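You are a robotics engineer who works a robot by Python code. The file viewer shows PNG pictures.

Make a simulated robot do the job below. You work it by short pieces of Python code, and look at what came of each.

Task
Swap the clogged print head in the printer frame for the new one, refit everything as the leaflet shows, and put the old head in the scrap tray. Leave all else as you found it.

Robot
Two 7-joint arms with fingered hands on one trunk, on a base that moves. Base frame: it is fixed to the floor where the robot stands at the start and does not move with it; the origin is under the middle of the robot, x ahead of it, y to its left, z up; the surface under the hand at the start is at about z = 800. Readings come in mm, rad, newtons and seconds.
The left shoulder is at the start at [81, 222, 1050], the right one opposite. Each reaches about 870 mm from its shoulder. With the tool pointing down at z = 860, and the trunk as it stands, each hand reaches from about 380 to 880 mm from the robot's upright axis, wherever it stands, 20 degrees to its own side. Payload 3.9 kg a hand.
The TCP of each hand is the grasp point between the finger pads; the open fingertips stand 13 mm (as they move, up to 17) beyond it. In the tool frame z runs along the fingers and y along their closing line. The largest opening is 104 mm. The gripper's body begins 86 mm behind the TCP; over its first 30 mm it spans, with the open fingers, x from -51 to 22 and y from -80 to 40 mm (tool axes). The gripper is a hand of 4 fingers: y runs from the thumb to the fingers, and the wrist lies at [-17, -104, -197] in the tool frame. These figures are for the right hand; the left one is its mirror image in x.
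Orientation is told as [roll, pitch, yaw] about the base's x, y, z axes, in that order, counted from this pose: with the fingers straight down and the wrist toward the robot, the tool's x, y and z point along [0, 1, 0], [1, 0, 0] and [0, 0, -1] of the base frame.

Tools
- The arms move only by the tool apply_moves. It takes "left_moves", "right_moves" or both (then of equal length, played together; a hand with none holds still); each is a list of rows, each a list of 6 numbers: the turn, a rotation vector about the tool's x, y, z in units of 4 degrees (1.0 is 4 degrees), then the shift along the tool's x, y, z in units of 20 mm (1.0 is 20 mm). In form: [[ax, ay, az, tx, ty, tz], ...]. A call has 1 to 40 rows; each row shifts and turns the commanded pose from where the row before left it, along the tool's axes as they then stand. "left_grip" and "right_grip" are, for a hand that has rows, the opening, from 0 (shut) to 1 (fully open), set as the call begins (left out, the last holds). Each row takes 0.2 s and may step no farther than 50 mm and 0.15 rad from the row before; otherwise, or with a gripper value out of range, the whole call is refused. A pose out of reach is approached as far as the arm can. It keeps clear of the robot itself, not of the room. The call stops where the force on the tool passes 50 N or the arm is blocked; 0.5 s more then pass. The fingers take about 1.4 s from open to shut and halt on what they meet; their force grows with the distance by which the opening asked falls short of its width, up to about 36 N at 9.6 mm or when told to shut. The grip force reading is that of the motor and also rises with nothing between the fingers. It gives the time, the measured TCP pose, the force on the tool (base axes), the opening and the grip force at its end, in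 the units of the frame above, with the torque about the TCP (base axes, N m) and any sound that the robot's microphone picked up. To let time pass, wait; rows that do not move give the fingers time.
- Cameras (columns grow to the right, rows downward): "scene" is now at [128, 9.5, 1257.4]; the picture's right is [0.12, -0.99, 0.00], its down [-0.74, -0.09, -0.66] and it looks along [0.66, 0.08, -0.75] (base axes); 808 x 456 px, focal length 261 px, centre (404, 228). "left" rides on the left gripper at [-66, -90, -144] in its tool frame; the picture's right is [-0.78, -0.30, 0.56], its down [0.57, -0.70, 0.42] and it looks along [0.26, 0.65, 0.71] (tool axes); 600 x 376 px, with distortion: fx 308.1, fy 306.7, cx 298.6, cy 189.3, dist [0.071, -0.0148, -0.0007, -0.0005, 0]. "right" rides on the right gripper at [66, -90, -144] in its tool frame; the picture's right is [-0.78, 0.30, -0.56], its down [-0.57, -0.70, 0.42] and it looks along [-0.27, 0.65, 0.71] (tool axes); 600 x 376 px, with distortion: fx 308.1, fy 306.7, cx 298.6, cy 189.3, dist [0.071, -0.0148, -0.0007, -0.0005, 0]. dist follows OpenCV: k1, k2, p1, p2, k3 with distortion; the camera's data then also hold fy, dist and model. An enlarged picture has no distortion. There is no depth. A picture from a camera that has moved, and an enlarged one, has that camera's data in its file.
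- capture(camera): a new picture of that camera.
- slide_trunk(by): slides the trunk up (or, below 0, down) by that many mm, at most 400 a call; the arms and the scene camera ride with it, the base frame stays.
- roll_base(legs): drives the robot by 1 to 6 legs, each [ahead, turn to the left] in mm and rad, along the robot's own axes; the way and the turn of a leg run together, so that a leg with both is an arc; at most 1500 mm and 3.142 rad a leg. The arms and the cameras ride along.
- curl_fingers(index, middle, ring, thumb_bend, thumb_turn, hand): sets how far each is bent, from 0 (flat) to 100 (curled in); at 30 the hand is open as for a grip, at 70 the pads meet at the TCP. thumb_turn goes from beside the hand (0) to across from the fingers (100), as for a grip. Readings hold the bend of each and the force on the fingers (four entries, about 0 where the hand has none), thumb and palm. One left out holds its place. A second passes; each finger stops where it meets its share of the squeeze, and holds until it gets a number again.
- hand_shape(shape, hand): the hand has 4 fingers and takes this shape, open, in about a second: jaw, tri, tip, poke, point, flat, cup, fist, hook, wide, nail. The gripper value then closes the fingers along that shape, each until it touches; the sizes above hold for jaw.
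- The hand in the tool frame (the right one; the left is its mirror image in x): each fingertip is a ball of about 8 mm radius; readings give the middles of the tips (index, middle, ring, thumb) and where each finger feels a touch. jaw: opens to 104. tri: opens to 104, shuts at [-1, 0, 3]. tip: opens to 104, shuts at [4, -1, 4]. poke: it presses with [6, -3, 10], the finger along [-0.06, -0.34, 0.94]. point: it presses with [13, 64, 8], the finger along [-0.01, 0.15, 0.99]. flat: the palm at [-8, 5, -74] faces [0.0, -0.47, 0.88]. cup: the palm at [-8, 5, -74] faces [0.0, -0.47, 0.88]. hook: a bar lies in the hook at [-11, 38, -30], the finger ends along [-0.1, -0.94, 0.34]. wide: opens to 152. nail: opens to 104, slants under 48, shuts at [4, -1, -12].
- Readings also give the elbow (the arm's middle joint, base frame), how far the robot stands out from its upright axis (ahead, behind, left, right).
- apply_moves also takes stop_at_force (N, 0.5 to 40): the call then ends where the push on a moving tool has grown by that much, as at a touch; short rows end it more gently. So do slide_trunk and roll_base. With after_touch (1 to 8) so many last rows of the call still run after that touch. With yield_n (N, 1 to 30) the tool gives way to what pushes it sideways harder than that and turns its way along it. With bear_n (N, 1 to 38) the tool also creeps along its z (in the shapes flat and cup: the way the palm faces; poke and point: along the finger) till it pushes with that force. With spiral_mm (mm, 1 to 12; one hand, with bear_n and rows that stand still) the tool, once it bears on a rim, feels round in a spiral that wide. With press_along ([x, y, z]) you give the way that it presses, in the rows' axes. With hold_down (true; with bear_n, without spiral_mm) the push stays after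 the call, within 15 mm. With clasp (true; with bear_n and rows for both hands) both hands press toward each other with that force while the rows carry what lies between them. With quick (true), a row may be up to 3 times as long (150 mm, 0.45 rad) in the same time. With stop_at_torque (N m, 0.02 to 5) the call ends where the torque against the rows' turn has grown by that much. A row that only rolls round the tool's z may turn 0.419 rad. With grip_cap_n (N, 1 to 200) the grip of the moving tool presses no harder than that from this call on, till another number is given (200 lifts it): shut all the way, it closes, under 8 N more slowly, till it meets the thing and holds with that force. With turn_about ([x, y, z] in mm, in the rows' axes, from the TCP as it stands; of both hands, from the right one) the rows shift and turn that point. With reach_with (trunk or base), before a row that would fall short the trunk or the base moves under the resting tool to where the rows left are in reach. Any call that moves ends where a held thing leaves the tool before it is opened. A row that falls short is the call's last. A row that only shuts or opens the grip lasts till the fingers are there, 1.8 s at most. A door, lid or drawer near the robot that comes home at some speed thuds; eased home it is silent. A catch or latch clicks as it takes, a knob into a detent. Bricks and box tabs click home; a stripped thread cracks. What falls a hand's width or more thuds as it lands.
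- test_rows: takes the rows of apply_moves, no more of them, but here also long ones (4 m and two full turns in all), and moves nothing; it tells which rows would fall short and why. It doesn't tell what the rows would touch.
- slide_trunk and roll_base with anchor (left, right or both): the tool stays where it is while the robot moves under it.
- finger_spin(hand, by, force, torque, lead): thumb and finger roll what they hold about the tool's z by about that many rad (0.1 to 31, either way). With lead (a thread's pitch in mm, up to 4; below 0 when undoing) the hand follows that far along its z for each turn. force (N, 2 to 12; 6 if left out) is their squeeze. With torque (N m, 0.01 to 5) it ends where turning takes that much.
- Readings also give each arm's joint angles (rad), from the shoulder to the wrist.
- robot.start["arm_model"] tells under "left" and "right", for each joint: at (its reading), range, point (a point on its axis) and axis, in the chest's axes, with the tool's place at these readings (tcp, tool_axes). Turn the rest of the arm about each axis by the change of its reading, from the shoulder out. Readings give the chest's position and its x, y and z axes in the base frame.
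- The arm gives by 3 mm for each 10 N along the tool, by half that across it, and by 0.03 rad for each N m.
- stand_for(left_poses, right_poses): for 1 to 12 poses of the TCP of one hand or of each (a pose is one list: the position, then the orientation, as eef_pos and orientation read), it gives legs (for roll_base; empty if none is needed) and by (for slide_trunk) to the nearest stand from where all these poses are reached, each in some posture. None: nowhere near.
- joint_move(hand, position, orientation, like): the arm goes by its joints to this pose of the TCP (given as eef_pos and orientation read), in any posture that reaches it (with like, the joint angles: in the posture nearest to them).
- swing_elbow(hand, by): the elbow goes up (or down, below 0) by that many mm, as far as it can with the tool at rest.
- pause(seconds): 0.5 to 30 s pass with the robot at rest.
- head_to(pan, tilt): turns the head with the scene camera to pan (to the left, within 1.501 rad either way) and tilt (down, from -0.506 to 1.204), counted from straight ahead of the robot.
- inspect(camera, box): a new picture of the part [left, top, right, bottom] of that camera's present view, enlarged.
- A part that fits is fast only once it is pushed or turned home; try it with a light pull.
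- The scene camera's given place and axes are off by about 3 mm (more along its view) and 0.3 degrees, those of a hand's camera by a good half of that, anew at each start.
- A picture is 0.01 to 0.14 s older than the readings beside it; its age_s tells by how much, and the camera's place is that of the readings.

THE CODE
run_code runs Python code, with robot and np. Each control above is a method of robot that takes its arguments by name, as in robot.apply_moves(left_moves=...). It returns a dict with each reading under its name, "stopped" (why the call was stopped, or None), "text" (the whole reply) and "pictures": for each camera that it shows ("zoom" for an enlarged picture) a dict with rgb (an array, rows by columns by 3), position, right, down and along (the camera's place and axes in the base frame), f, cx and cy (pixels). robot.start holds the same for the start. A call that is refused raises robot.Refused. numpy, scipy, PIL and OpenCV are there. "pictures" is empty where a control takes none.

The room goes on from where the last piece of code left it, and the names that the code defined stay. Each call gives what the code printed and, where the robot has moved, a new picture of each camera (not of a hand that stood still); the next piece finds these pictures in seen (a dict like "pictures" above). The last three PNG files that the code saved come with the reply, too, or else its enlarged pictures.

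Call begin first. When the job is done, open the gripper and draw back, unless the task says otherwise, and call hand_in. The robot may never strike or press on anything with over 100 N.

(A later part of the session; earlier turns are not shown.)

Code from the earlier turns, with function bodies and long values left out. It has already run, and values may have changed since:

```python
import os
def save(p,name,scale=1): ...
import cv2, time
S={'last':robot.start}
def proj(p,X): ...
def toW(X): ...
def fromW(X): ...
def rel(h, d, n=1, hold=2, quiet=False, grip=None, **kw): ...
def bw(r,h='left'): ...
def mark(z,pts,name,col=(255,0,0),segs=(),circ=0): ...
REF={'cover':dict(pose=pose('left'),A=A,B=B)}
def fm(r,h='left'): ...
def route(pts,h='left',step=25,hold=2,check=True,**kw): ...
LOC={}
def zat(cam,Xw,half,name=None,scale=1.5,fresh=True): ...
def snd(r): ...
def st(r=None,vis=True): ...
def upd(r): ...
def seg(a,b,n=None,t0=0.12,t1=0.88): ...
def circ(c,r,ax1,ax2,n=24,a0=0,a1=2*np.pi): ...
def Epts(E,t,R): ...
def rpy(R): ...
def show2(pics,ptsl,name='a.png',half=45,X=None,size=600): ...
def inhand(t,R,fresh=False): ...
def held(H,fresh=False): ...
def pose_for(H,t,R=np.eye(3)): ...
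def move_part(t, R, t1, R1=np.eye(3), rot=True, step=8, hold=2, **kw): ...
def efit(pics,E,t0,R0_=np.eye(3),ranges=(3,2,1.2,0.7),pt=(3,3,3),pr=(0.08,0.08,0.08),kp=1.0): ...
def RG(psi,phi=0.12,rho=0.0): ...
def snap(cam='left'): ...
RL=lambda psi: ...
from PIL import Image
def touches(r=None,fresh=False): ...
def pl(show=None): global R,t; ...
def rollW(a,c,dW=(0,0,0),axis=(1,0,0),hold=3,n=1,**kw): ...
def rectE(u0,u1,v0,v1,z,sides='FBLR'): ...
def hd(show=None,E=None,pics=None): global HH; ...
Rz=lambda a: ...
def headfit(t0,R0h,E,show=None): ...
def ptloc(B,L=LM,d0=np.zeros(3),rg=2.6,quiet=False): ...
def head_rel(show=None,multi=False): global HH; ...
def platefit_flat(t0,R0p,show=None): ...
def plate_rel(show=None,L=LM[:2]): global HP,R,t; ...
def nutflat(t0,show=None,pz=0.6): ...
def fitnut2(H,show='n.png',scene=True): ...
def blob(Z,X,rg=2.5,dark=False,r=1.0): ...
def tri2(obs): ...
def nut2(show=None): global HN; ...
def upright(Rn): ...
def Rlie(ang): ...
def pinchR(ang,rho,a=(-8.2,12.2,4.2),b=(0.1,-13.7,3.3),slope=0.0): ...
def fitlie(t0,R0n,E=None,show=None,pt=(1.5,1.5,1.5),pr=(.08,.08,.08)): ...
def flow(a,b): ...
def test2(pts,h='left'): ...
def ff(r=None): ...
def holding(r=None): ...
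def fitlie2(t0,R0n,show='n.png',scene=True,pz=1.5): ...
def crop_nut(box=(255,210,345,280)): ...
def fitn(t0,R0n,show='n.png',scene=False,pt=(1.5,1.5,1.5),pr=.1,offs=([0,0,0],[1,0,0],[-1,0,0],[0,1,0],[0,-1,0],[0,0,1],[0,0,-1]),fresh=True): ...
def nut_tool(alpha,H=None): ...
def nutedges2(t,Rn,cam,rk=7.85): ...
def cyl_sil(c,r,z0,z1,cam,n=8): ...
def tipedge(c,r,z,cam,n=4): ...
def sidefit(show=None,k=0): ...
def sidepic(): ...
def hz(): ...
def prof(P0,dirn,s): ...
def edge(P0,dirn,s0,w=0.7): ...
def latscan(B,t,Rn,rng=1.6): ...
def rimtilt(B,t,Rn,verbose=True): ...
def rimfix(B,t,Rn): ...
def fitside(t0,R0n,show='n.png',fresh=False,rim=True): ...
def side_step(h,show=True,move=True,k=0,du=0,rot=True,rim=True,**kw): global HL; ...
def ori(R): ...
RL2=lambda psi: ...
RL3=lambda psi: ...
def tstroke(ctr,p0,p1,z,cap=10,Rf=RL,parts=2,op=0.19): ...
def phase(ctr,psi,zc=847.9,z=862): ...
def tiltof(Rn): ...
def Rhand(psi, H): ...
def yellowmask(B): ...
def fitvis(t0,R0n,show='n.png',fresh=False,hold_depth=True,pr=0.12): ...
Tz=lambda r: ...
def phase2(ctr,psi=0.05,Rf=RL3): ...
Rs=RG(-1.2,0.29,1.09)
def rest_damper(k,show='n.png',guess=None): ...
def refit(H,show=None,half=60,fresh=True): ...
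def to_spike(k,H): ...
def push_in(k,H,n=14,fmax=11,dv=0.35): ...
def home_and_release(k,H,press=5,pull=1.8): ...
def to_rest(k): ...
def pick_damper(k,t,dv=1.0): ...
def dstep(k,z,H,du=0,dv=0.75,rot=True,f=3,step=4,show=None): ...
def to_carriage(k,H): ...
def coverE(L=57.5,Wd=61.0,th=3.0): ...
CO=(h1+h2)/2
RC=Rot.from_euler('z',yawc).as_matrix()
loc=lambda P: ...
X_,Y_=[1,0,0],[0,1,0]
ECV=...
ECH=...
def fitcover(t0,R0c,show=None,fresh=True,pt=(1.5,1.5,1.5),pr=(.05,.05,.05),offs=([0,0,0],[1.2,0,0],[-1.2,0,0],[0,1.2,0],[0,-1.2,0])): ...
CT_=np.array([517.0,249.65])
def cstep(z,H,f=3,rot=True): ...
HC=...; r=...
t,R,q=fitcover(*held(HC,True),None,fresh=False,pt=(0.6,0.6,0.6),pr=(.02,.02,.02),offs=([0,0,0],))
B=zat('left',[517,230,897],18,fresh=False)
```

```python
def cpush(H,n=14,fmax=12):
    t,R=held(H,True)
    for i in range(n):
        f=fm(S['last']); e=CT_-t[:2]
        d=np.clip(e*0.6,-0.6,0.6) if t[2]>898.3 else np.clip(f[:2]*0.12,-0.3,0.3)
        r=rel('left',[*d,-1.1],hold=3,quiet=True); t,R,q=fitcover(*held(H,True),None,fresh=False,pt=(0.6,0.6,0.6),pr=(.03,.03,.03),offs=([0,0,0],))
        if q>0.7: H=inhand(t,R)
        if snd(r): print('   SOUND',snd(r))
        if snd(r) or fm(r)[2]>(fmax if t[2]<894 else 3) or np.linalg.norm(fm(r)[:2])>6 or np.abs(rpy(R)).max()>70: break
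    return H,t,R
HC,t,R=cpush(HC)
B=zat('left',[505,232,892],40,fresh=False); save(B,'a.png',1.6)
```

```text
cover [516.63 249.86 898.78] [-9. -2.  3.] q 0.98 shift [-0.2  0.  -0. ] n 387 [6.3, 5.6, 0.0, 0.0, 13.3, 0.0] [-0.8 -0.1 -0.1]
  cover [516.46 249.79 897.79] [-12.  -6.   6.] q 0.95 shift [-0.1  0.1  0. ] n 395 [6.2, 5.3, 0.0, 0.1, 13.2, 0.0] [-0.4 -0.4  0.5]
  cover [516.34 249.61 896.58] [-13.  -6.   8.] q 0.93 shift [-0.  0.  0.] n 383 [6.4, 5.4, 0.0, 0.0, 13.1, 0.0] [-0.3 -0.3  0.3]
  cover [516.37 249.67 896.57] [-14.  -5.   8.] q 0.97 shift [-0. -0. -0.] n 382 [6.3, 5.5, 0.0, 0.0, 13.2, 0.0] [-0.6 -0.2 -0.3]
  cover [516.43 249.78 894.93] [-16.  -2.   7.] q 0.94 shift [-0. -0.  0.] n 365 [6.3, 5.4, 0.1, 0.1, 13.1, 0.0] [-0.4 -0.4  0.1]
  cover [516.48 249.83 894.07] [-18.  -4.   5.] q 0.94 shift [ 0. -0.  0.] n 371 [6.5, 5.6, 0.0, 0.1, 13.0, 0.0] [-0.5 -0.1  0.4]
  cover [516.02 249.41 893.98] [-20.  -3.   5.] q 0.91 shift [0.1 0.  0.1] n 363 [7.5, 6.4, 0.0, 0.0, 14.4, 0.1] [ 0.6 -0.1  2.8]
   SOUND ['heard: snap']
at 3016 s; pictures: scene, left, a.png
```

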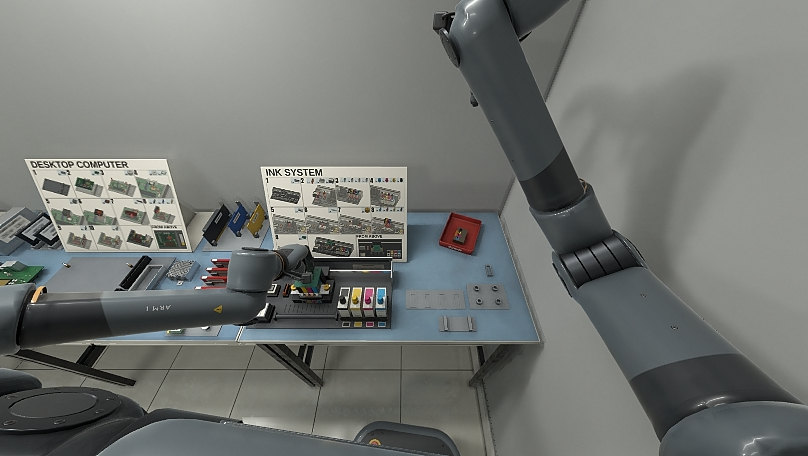

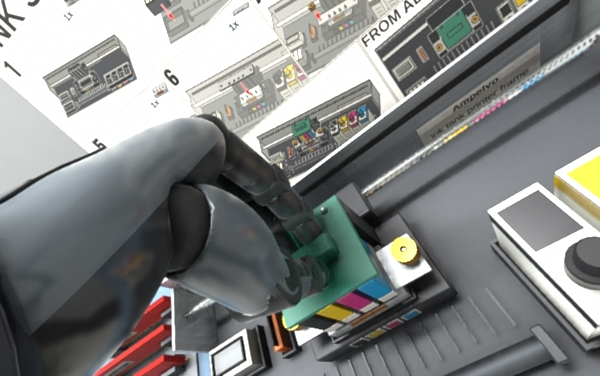

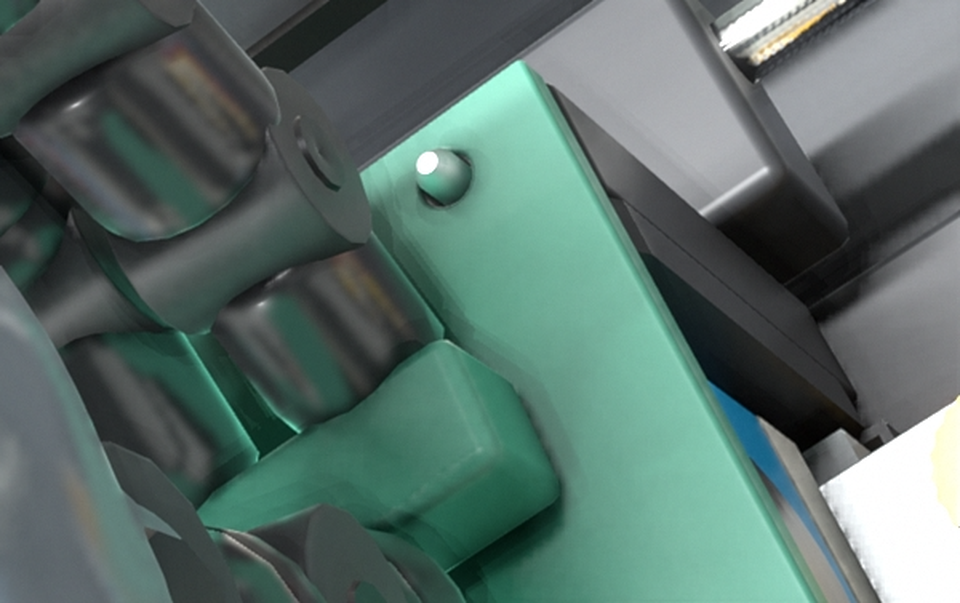

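```python
fc=lambda H:fitcover(*held(H,True),None,fresh=False,pt=(0.6,0.6,0.6),pr=(.03,.03,.03),offs=([0,0,0],))
for i in range(6):
    f=fm(S['last'])
    if f[2]>7.5: break
    r=rel('left',[np.clip(f[0]*0.12,-0.3,0.3),np.clip(f[1]*0.12,-0.3,0.3),-0.9],hold=3,quiet=True); t,R,q=fc(HC); HC=inhand(t,R); print('   press',snd(r))
zs=t[2]
for i in range(10):
    f=fm(S['last']); r=rel('left',[np.clip(f[0]*0.12,-0.3,0.3),np.clip(f[1]*0.12,-0.3,0.3),1.1 if f[2]>2.5 else 0.5],hold=3,quiet=True); print('   pull',fm(r).round(1),snd(r))
    if fm(r)[2]<-1.5 or snd(r): break
t,R,q=fc(HC); print('rise',t[2]-zs)
if fm(r)[2]<-1.5 and not snd(r):
    r=rel('left',[0,0,-0.8],hold=1,quiet=True)
    r=upd(robot.apply_moves(left_moves=[[0]*6]*3,left_grip=0.0,grip_cap_n=3)); st(vis=False)
    r=upd(robot.apply_moves(left_moves=[[0]*6]*4,left_grip=0.17)); print(r['left_finger forces'],fm(r).round(1),snd(r))
    r=rel('left',[0,0,14],n=5,hold=1,quiet=True,stop_at_force=3); print(r['left_finger forces'],fm(r).round(1),r['stopped'],snd(r))
    if not r['stopped']: r=rel('left',[0,0,35],n=3,hold=2,quiet=True); print(snd(r))
    B=zat('left',[494,250,891],55); save(B,'a.png',1.7); BF=B
```

```text
cover [516.1  249.41 893.96] [-19.  -3.   3.] q 0.91 shift [-0.  0.  0.] n 391 [7.6, 6.2, 0.0, 0.1, 15.8, 0.0] [0.1 0.3 4.6]
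   press []
  cover [516.14 249.41 893.98] [-19.  -3.   2.] q 0.91 shift [-0.  0.  0.] n 361 [8.0, 6.0, 0.0, 0.0, 17.5, 0.1] [-0.7  0.7  6.8]
   press []
  cover [516.17 249.45 893.9 ] [-19.  -3.   3.] q 0.92 shift [-0. -0.  0.] n 362 [8.2, 5.7, 0.0, 0.0, 17.4, 0.0] [-0.8 -0.3  6.6]
   press []
  cover [516.09 249.43 893.93] [-20.  -2.   3.] q 0.91 shift [0. 0. 0.] n 361 [9.2, 5.3, 0.0, 0.0, 18.2, 0.0] [-1.2 -0.5  8.4]
   press []
   pull [-0.8 -0.8  6.2] []
   pull [-0.8 -1.1  4.2] []
   pull [-0.5 -0.2  2.5] []
   pull [-0.3 -0.1  1.1] []
   pull [-0.2  0.5  0.6] []
   pull [-0.2 -0.2 -1.6] []
  cover [516.04 249.41 894.14] [-16.  -2.   4.] q 0.95 shift [ 0.  -0.1 -0. ] n 364 [7.1, 4.9, 0.1, 0.0, 12.6, 0.0] [-0.2 -0.2 -1.6]
rise 0.21233273465816183
   Fm [-0.5 -0.5  0.5] fing [4.0, 5.4] bend [67.0, 67.0]  
[0.0, 0.1, 0.1, 0.1, 0.3, 0.0] [ 0.2 -0.1  1.1] []
[0.0, 0.1, 0.0, 0.0, 0.1, 0.0] [-0.5 -0.  -0.6] None []
[]
at 3031 s; pictures: scene, left, a.png
```

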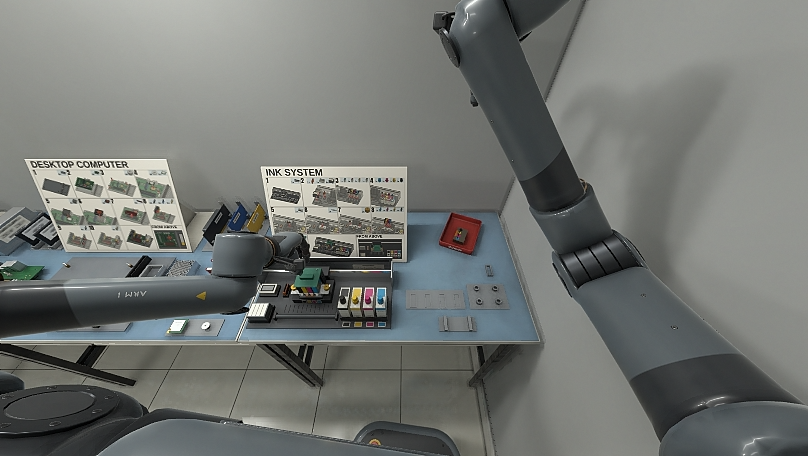

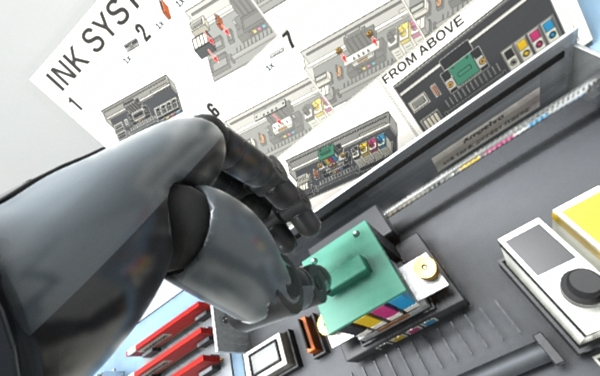

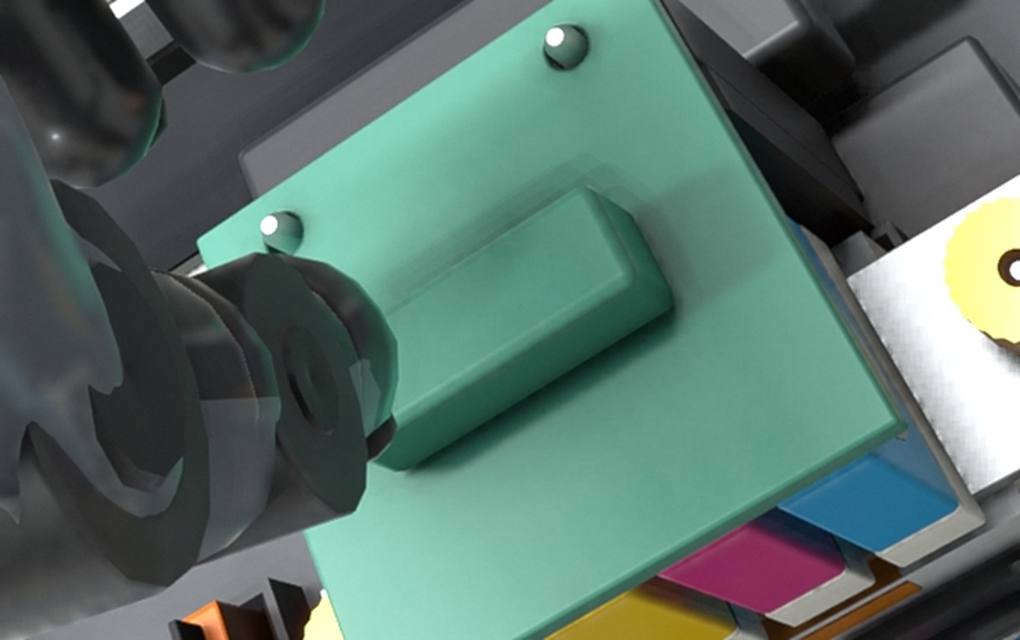

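```python
rc=REF['cover']; print(type(rc), rc.keys() if isinstance(rc,dict) else [type(x) for x in rc])
pics=[rc] if isinstance(rc,dict) and 'rgb' in rc else (list(rc.values()) if isinstance(rc,dict) else list(rc))
pics=[p for p in pics if isinstance(p,dict) and 'rgb' in p]
for p in pics: print(toW(p['position']).round(1),p['f'],np.asarray(p['rgb']).shape)
X=np.array([494,250,880.])
A=zat('scene',X,90); B=zat('left',X,70)
for p in pics+[A,B]:
    res=[efit([p],ECV,[517,249.65,z],pt=(1.5,1.5,2),pr=(.01,.01,.01),ranges=(1.5,0.8,0.5)) for z in (890,891.5,893)]; t,R,q=max(res,key=lambda o:o[2]); print(toW(p['position']).round(),t.round(2),rpy(R),round(q,2))
show2(pics,[[]]*len(pics),X=X,half=60,name='n1.png'); show2([A,B],[[],[]],X=X,half=60,name='n2.png')
```

```text
<class 'dict'> dict_keys(['pose', 'A', 'B', 'down'])
[ 128.1   -9.1 1406.6] 2510.6 (456, 808, 3)
[ 403.6  182.6 1048.2] 917.6 (377, 600, 3)
[ 128.   -9. 1407.] [517.34 249.85 890.67] [-1. -0.  1.] 0.73
[ 404.  183. 1048.] [517.62 248.89 891.26] [ 1.  1. -0.] 0.68
[ 126.  -10. 1509.] [517.39 249.81 892.41] [-0. -3.  1.] 0.77
[ 403.  184. 1098.] [517.28 249.97 892.75] [-0. -1.  2.] 0.94
at 3031 s; pictures: n1.png, n2.png
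```

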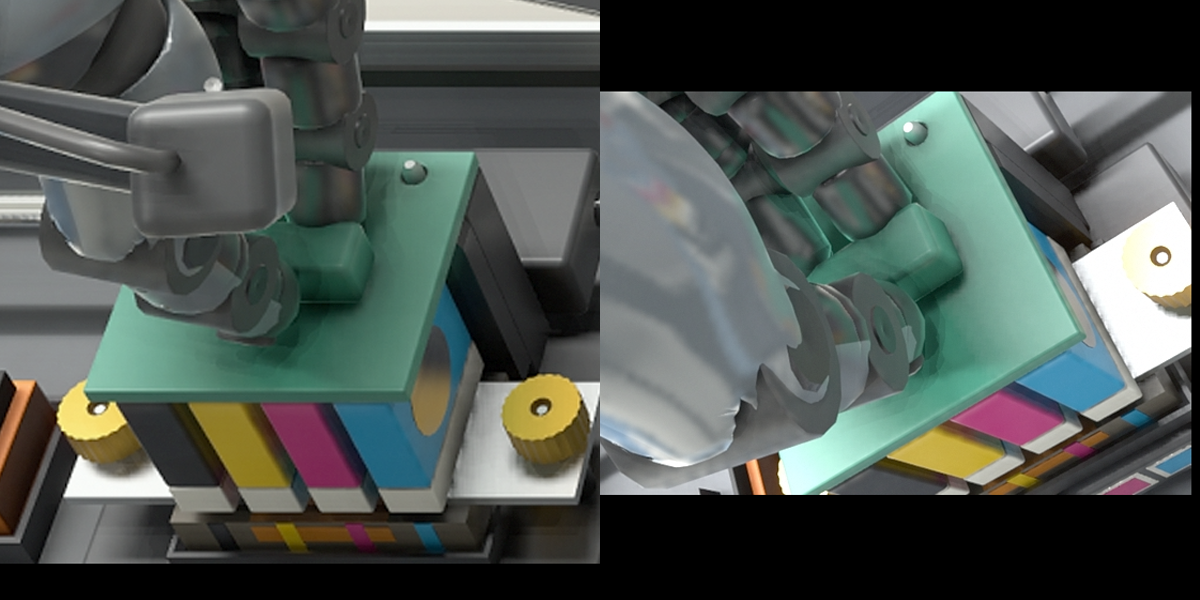

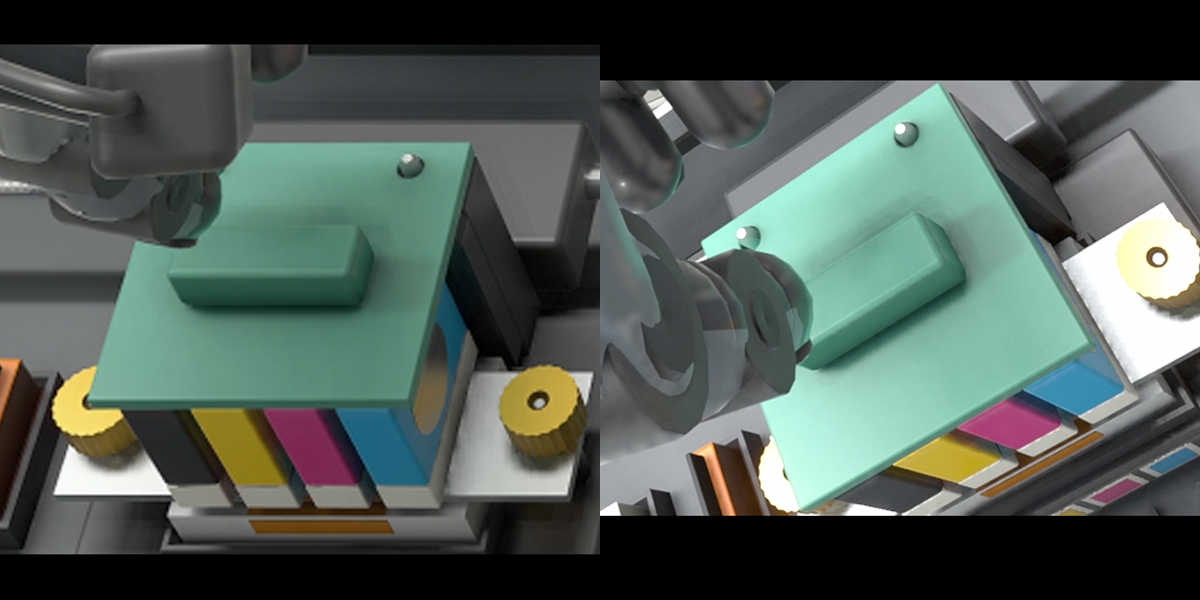

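```python
def protr(p):
    t,R,q=max([efit([p],ECV,[517,249.65,z],pt=(1.5,1.5,2),pr=(.01,.01,.01),ranges=(1.5,0.8,0.5)) for z in (890,891.5,893)],key=lambda o:o[2])
    hc_=t+R@[0,-20,0]; im=np.asarray(p['rgb'],float).min(2); uv=proj(p,fromW(hc_+[0,0,3.5]))[0]; ppm=p['f']/((fromW(hc_)-p['position'])@p['along']); w=int(2.6*ppm)
    x0,y0=int(uv[0])-w,int(uv[1])-w; sub=im[y0:y0+2*w+1,x0:x0+2*w+1]; m=sub>sub.max()-0.25*(sub.max()-np.median(sub)); yy,xx=np.nonzero(m); tipuv=np.array([xx.mean()+x0,yy.mean()+y0])
    zs=np.arange(0,8,0.05); d=np.linalg.norm(proj(p,fromW(hc_+zs[:,None]*[0,0,1]))-tipuv,axis=1); return zs[d.argmin()],d.min()/ppm,hc_
out=[]
for p in pics+[A,B]:
    h,e,hc_=protr(p); print('pin stands out %.2f  (miss %.2f)'%(h,e)); show2([p],[[hc_,hc_+[0,0,h]]],X=hc_,half=10,name='_t.png',size=400); out.append(np.array(Image.open('_t.png')))
os.remove('_t.png'); Image.fromarray(np.hstack(out)).save('n1.png')
upd(robot.hand_shape(shape='tip',hand='left'))
r=route([(np.array([450,250,965.]),RG(-0.5,0.1,0.4)),(np.array([425,300,945.]),Rs),(np.array([425,300,908.]),Rs)])
c=snap('left'); print(toW(c['position']))
Z=zat('left',[483,250,868],62,fresh=False); Z2=zat('left',[500,280,888],30,fresh=False)
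Image.fromarray(np.hstack([np.rot90(np.asarray(z['rgb']).astype('uint8'),-1) for z in (Z,Z2)])).resize((1131,900),Image.LANCZOS).save('n2.png')
```

```text
pin stands out 3.60  (miss 0.13)
pin stands out 3.15  (miss 0.10)
pin stands out 3.30  (miss 0.01)
pin stands out 3.00  (miss 0.01)
l t3035.8 W [425.2 299.8 910.9] o(mrad) [ 1091.  -293. -1197.] F [ 0.   0.  -0.2] gap 92.8 gF 0.0   
  elbow [94.3, 513.9, 1291.4] [0.164, 1.634, -1.419, 1.913, -1.66, -1.044, 1.864]
[247.88 323.53 892.78]
at 3037 s; pictures: scene, left, n1.png, n2.png
```

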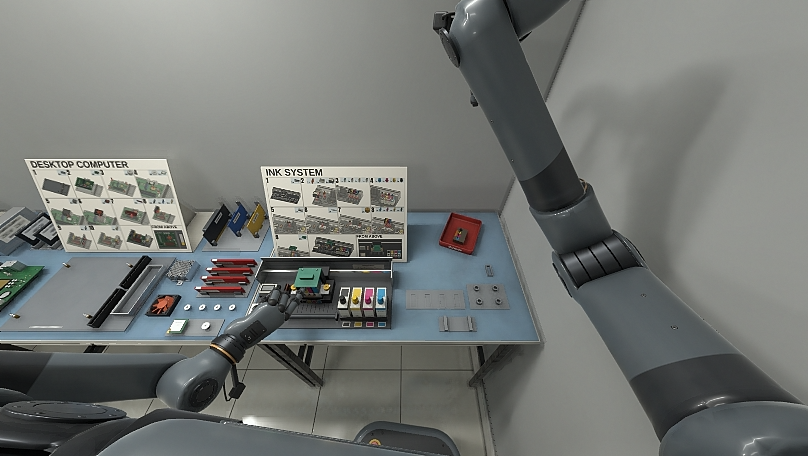

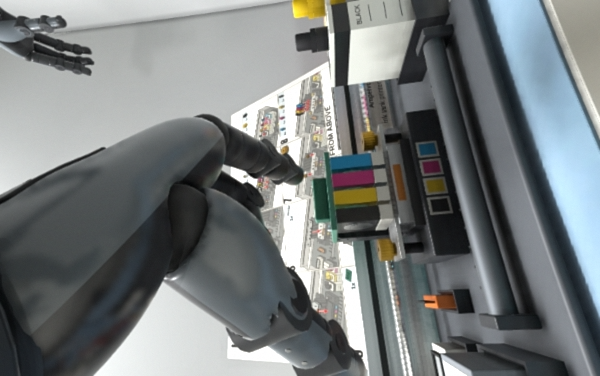

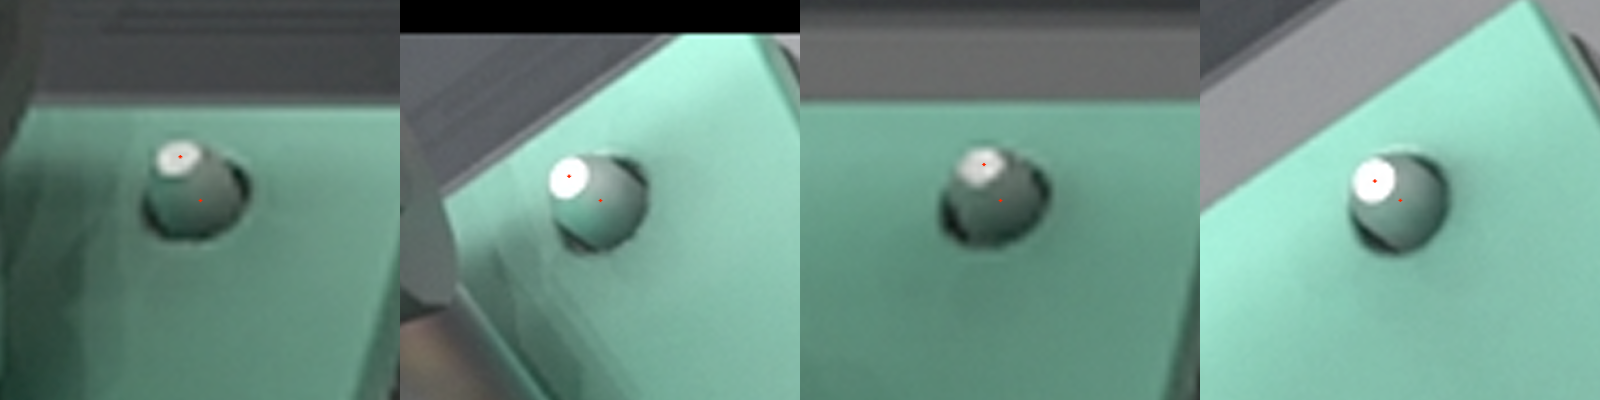

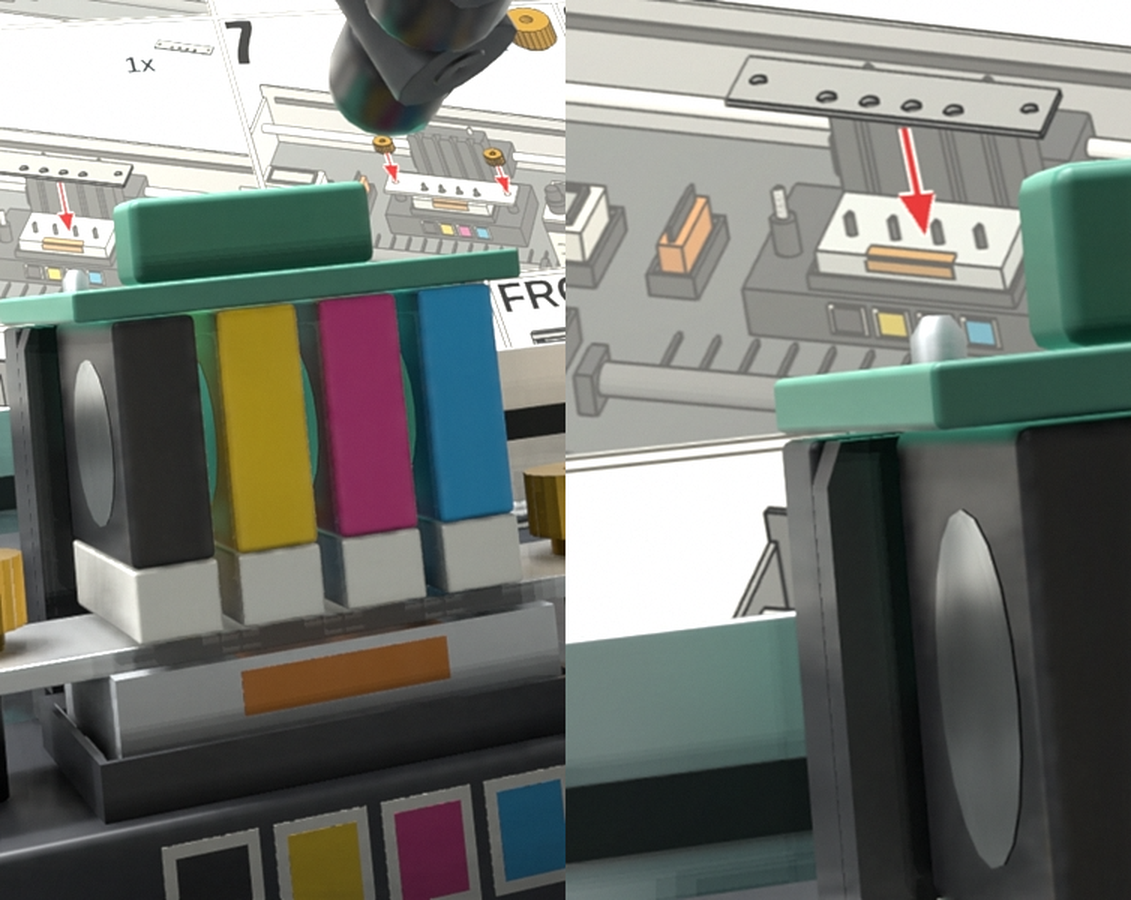

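```python
r=route([(np.array([405,300,975.]),Rs),(np.array([400,330,1060.]),RG(-0.5,0.1,0.4))])
upd(robot.hand_shape(shape='jaw',hand='left')); r=upd(robot.apply_moves(left_moves=[[0]*6]*5,left_grip=1.0,grip_cap_n=200)); bw(r); bw(r,'right')
A=zat('scene',np.array([520,60,820.]),420); save(A,'n1.png',1.9)
T=zat('scene',np.array([690,-230,810.]),110); C=zat('scene',np.array([485,250,860.]),110)
Image.fromarray(np.hstack([np.asarray(z['rgb']).astype('uint8') for z in (C,T)])).save('n2.png')
s0=robot.start['pictures']['scene']; s1=snap('scene')
def topview(c,z=815):
    us=np.arange(900,330,-1.0); vs=np.arange(1150,-400,-1.0); U,V=np.meshgrid(us,vs,indexing='ij'); uv=proj(c,fromW(np.c_[U.ravel(),V.ravel(),np.full(U.size,z)])).astype('float32')
    return cv2.remap(np.asarray(c['rgb']).astype('uint8'),uv[:,0].reshape(U.shape),uv[:,1].reshape(U.shape),cv2.INTER_CUBIC)[120:]
Image.fromarray(np.vstack([topview(s0,803),topview(s1,803)])).save('b.png')
```

```text
l t3042.2 W [ 402.8  331.9 1058.4] o(mrad) [ 397.  -97. -509.] F [ 0.2  0.6 -0.9] gap 92.8 gF 0.1   
  elbow [33.7, 405.3, 1517.3] [0.346, 2.557, -1.218, 2.51, -1.009, -0.298, 2.449]
l t3044.6 W [ 403.   331.9 1058.4] o(mrad) [ 398.  -98. -509.] F [-0.1 -0.9 -0.5] gap 103.0 gF 0.0   
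r t3044.6 W [ 668.5 -145.  1332.9] o(mrad) [  -4. -402. -116.] F [ 0.5 -0.3  0.7] gap 103.8 gF 0.0
at 3045 s; pictures: scene, left, n1.png, n2.png, b.png
```

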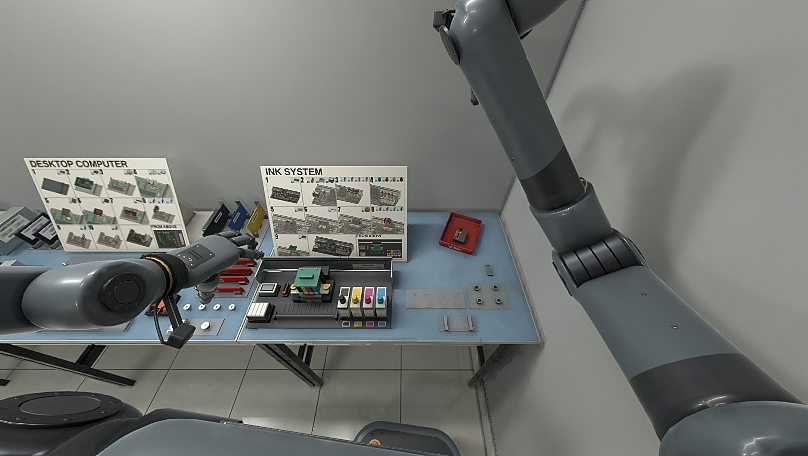

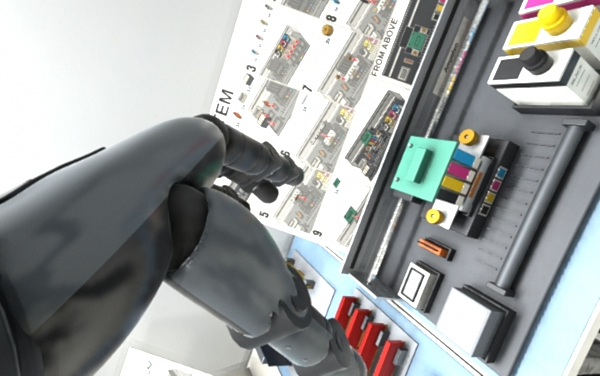

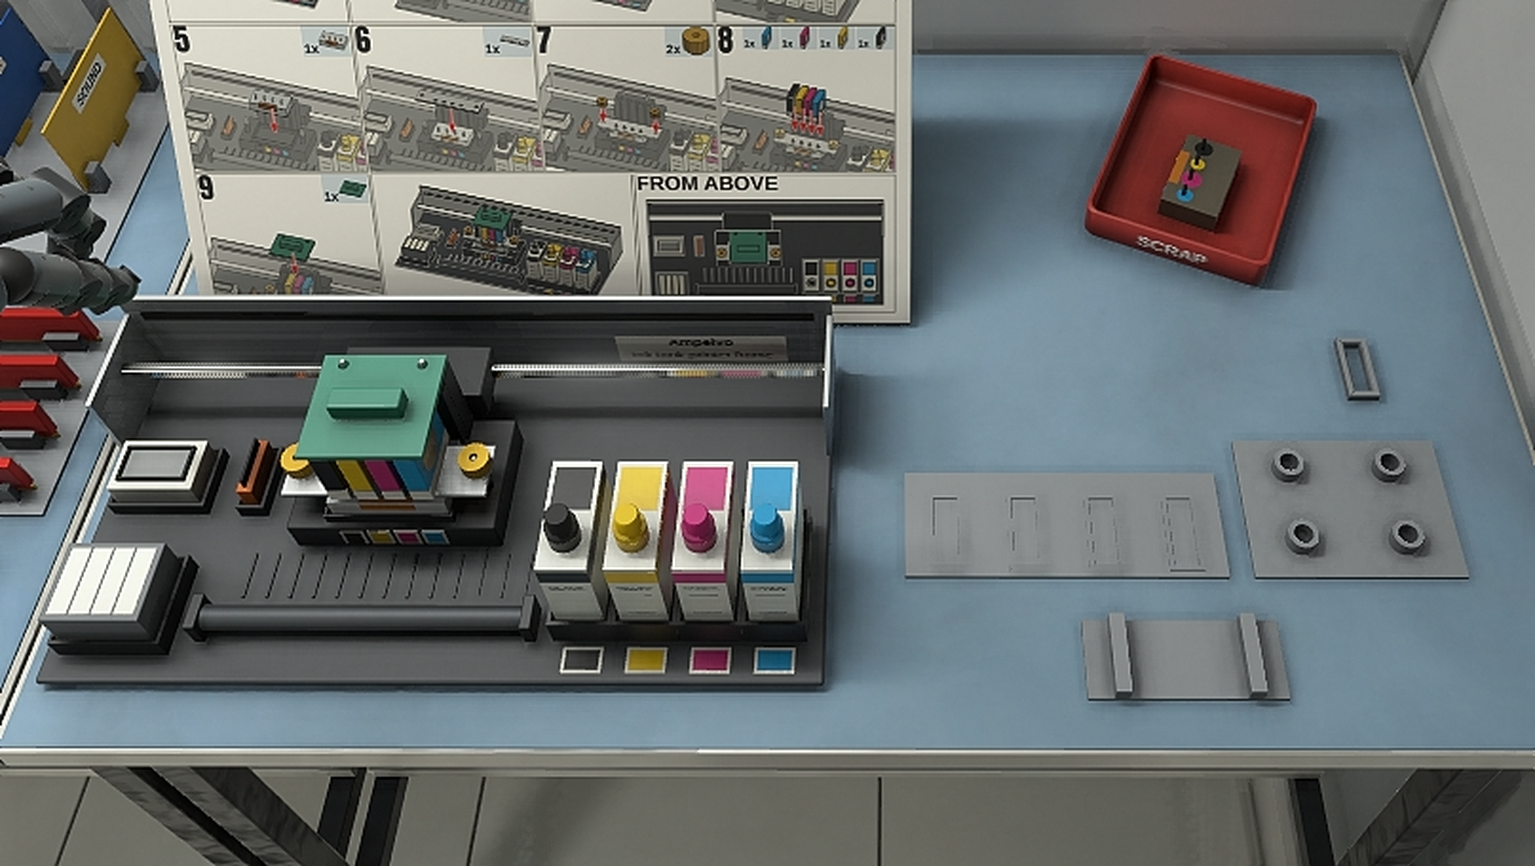

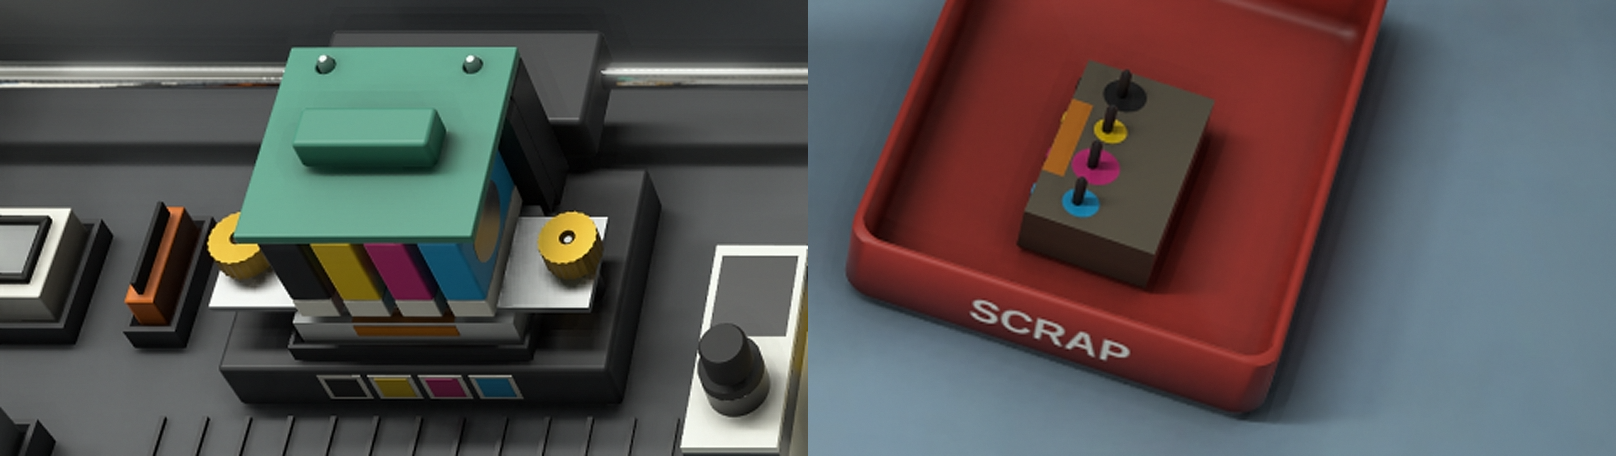

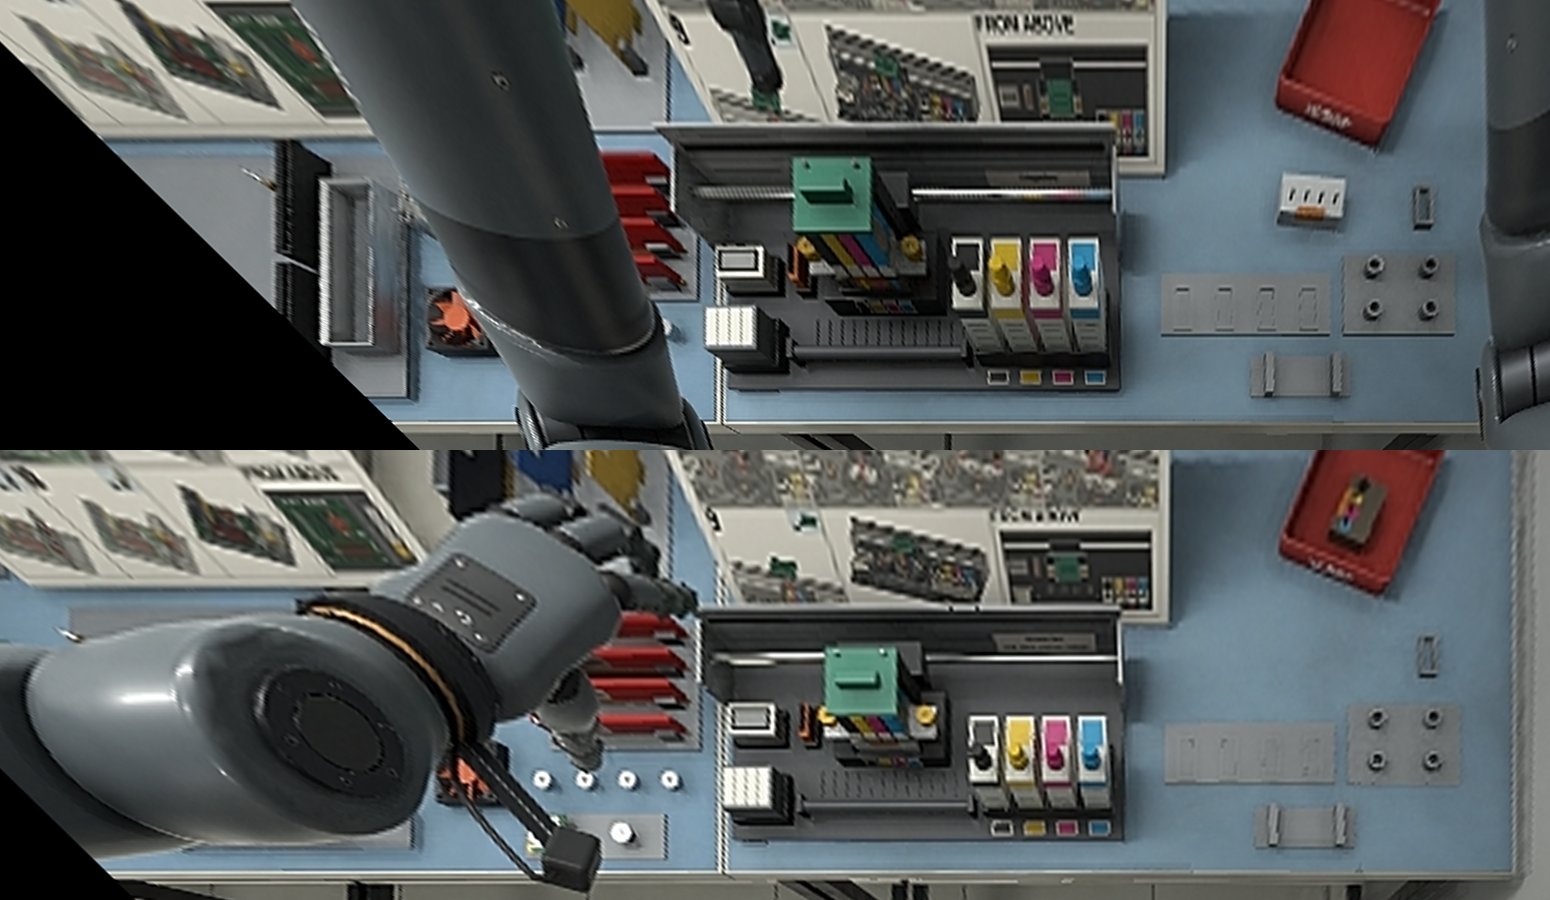

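Request:
hand_in()

```text
Handed in.
```

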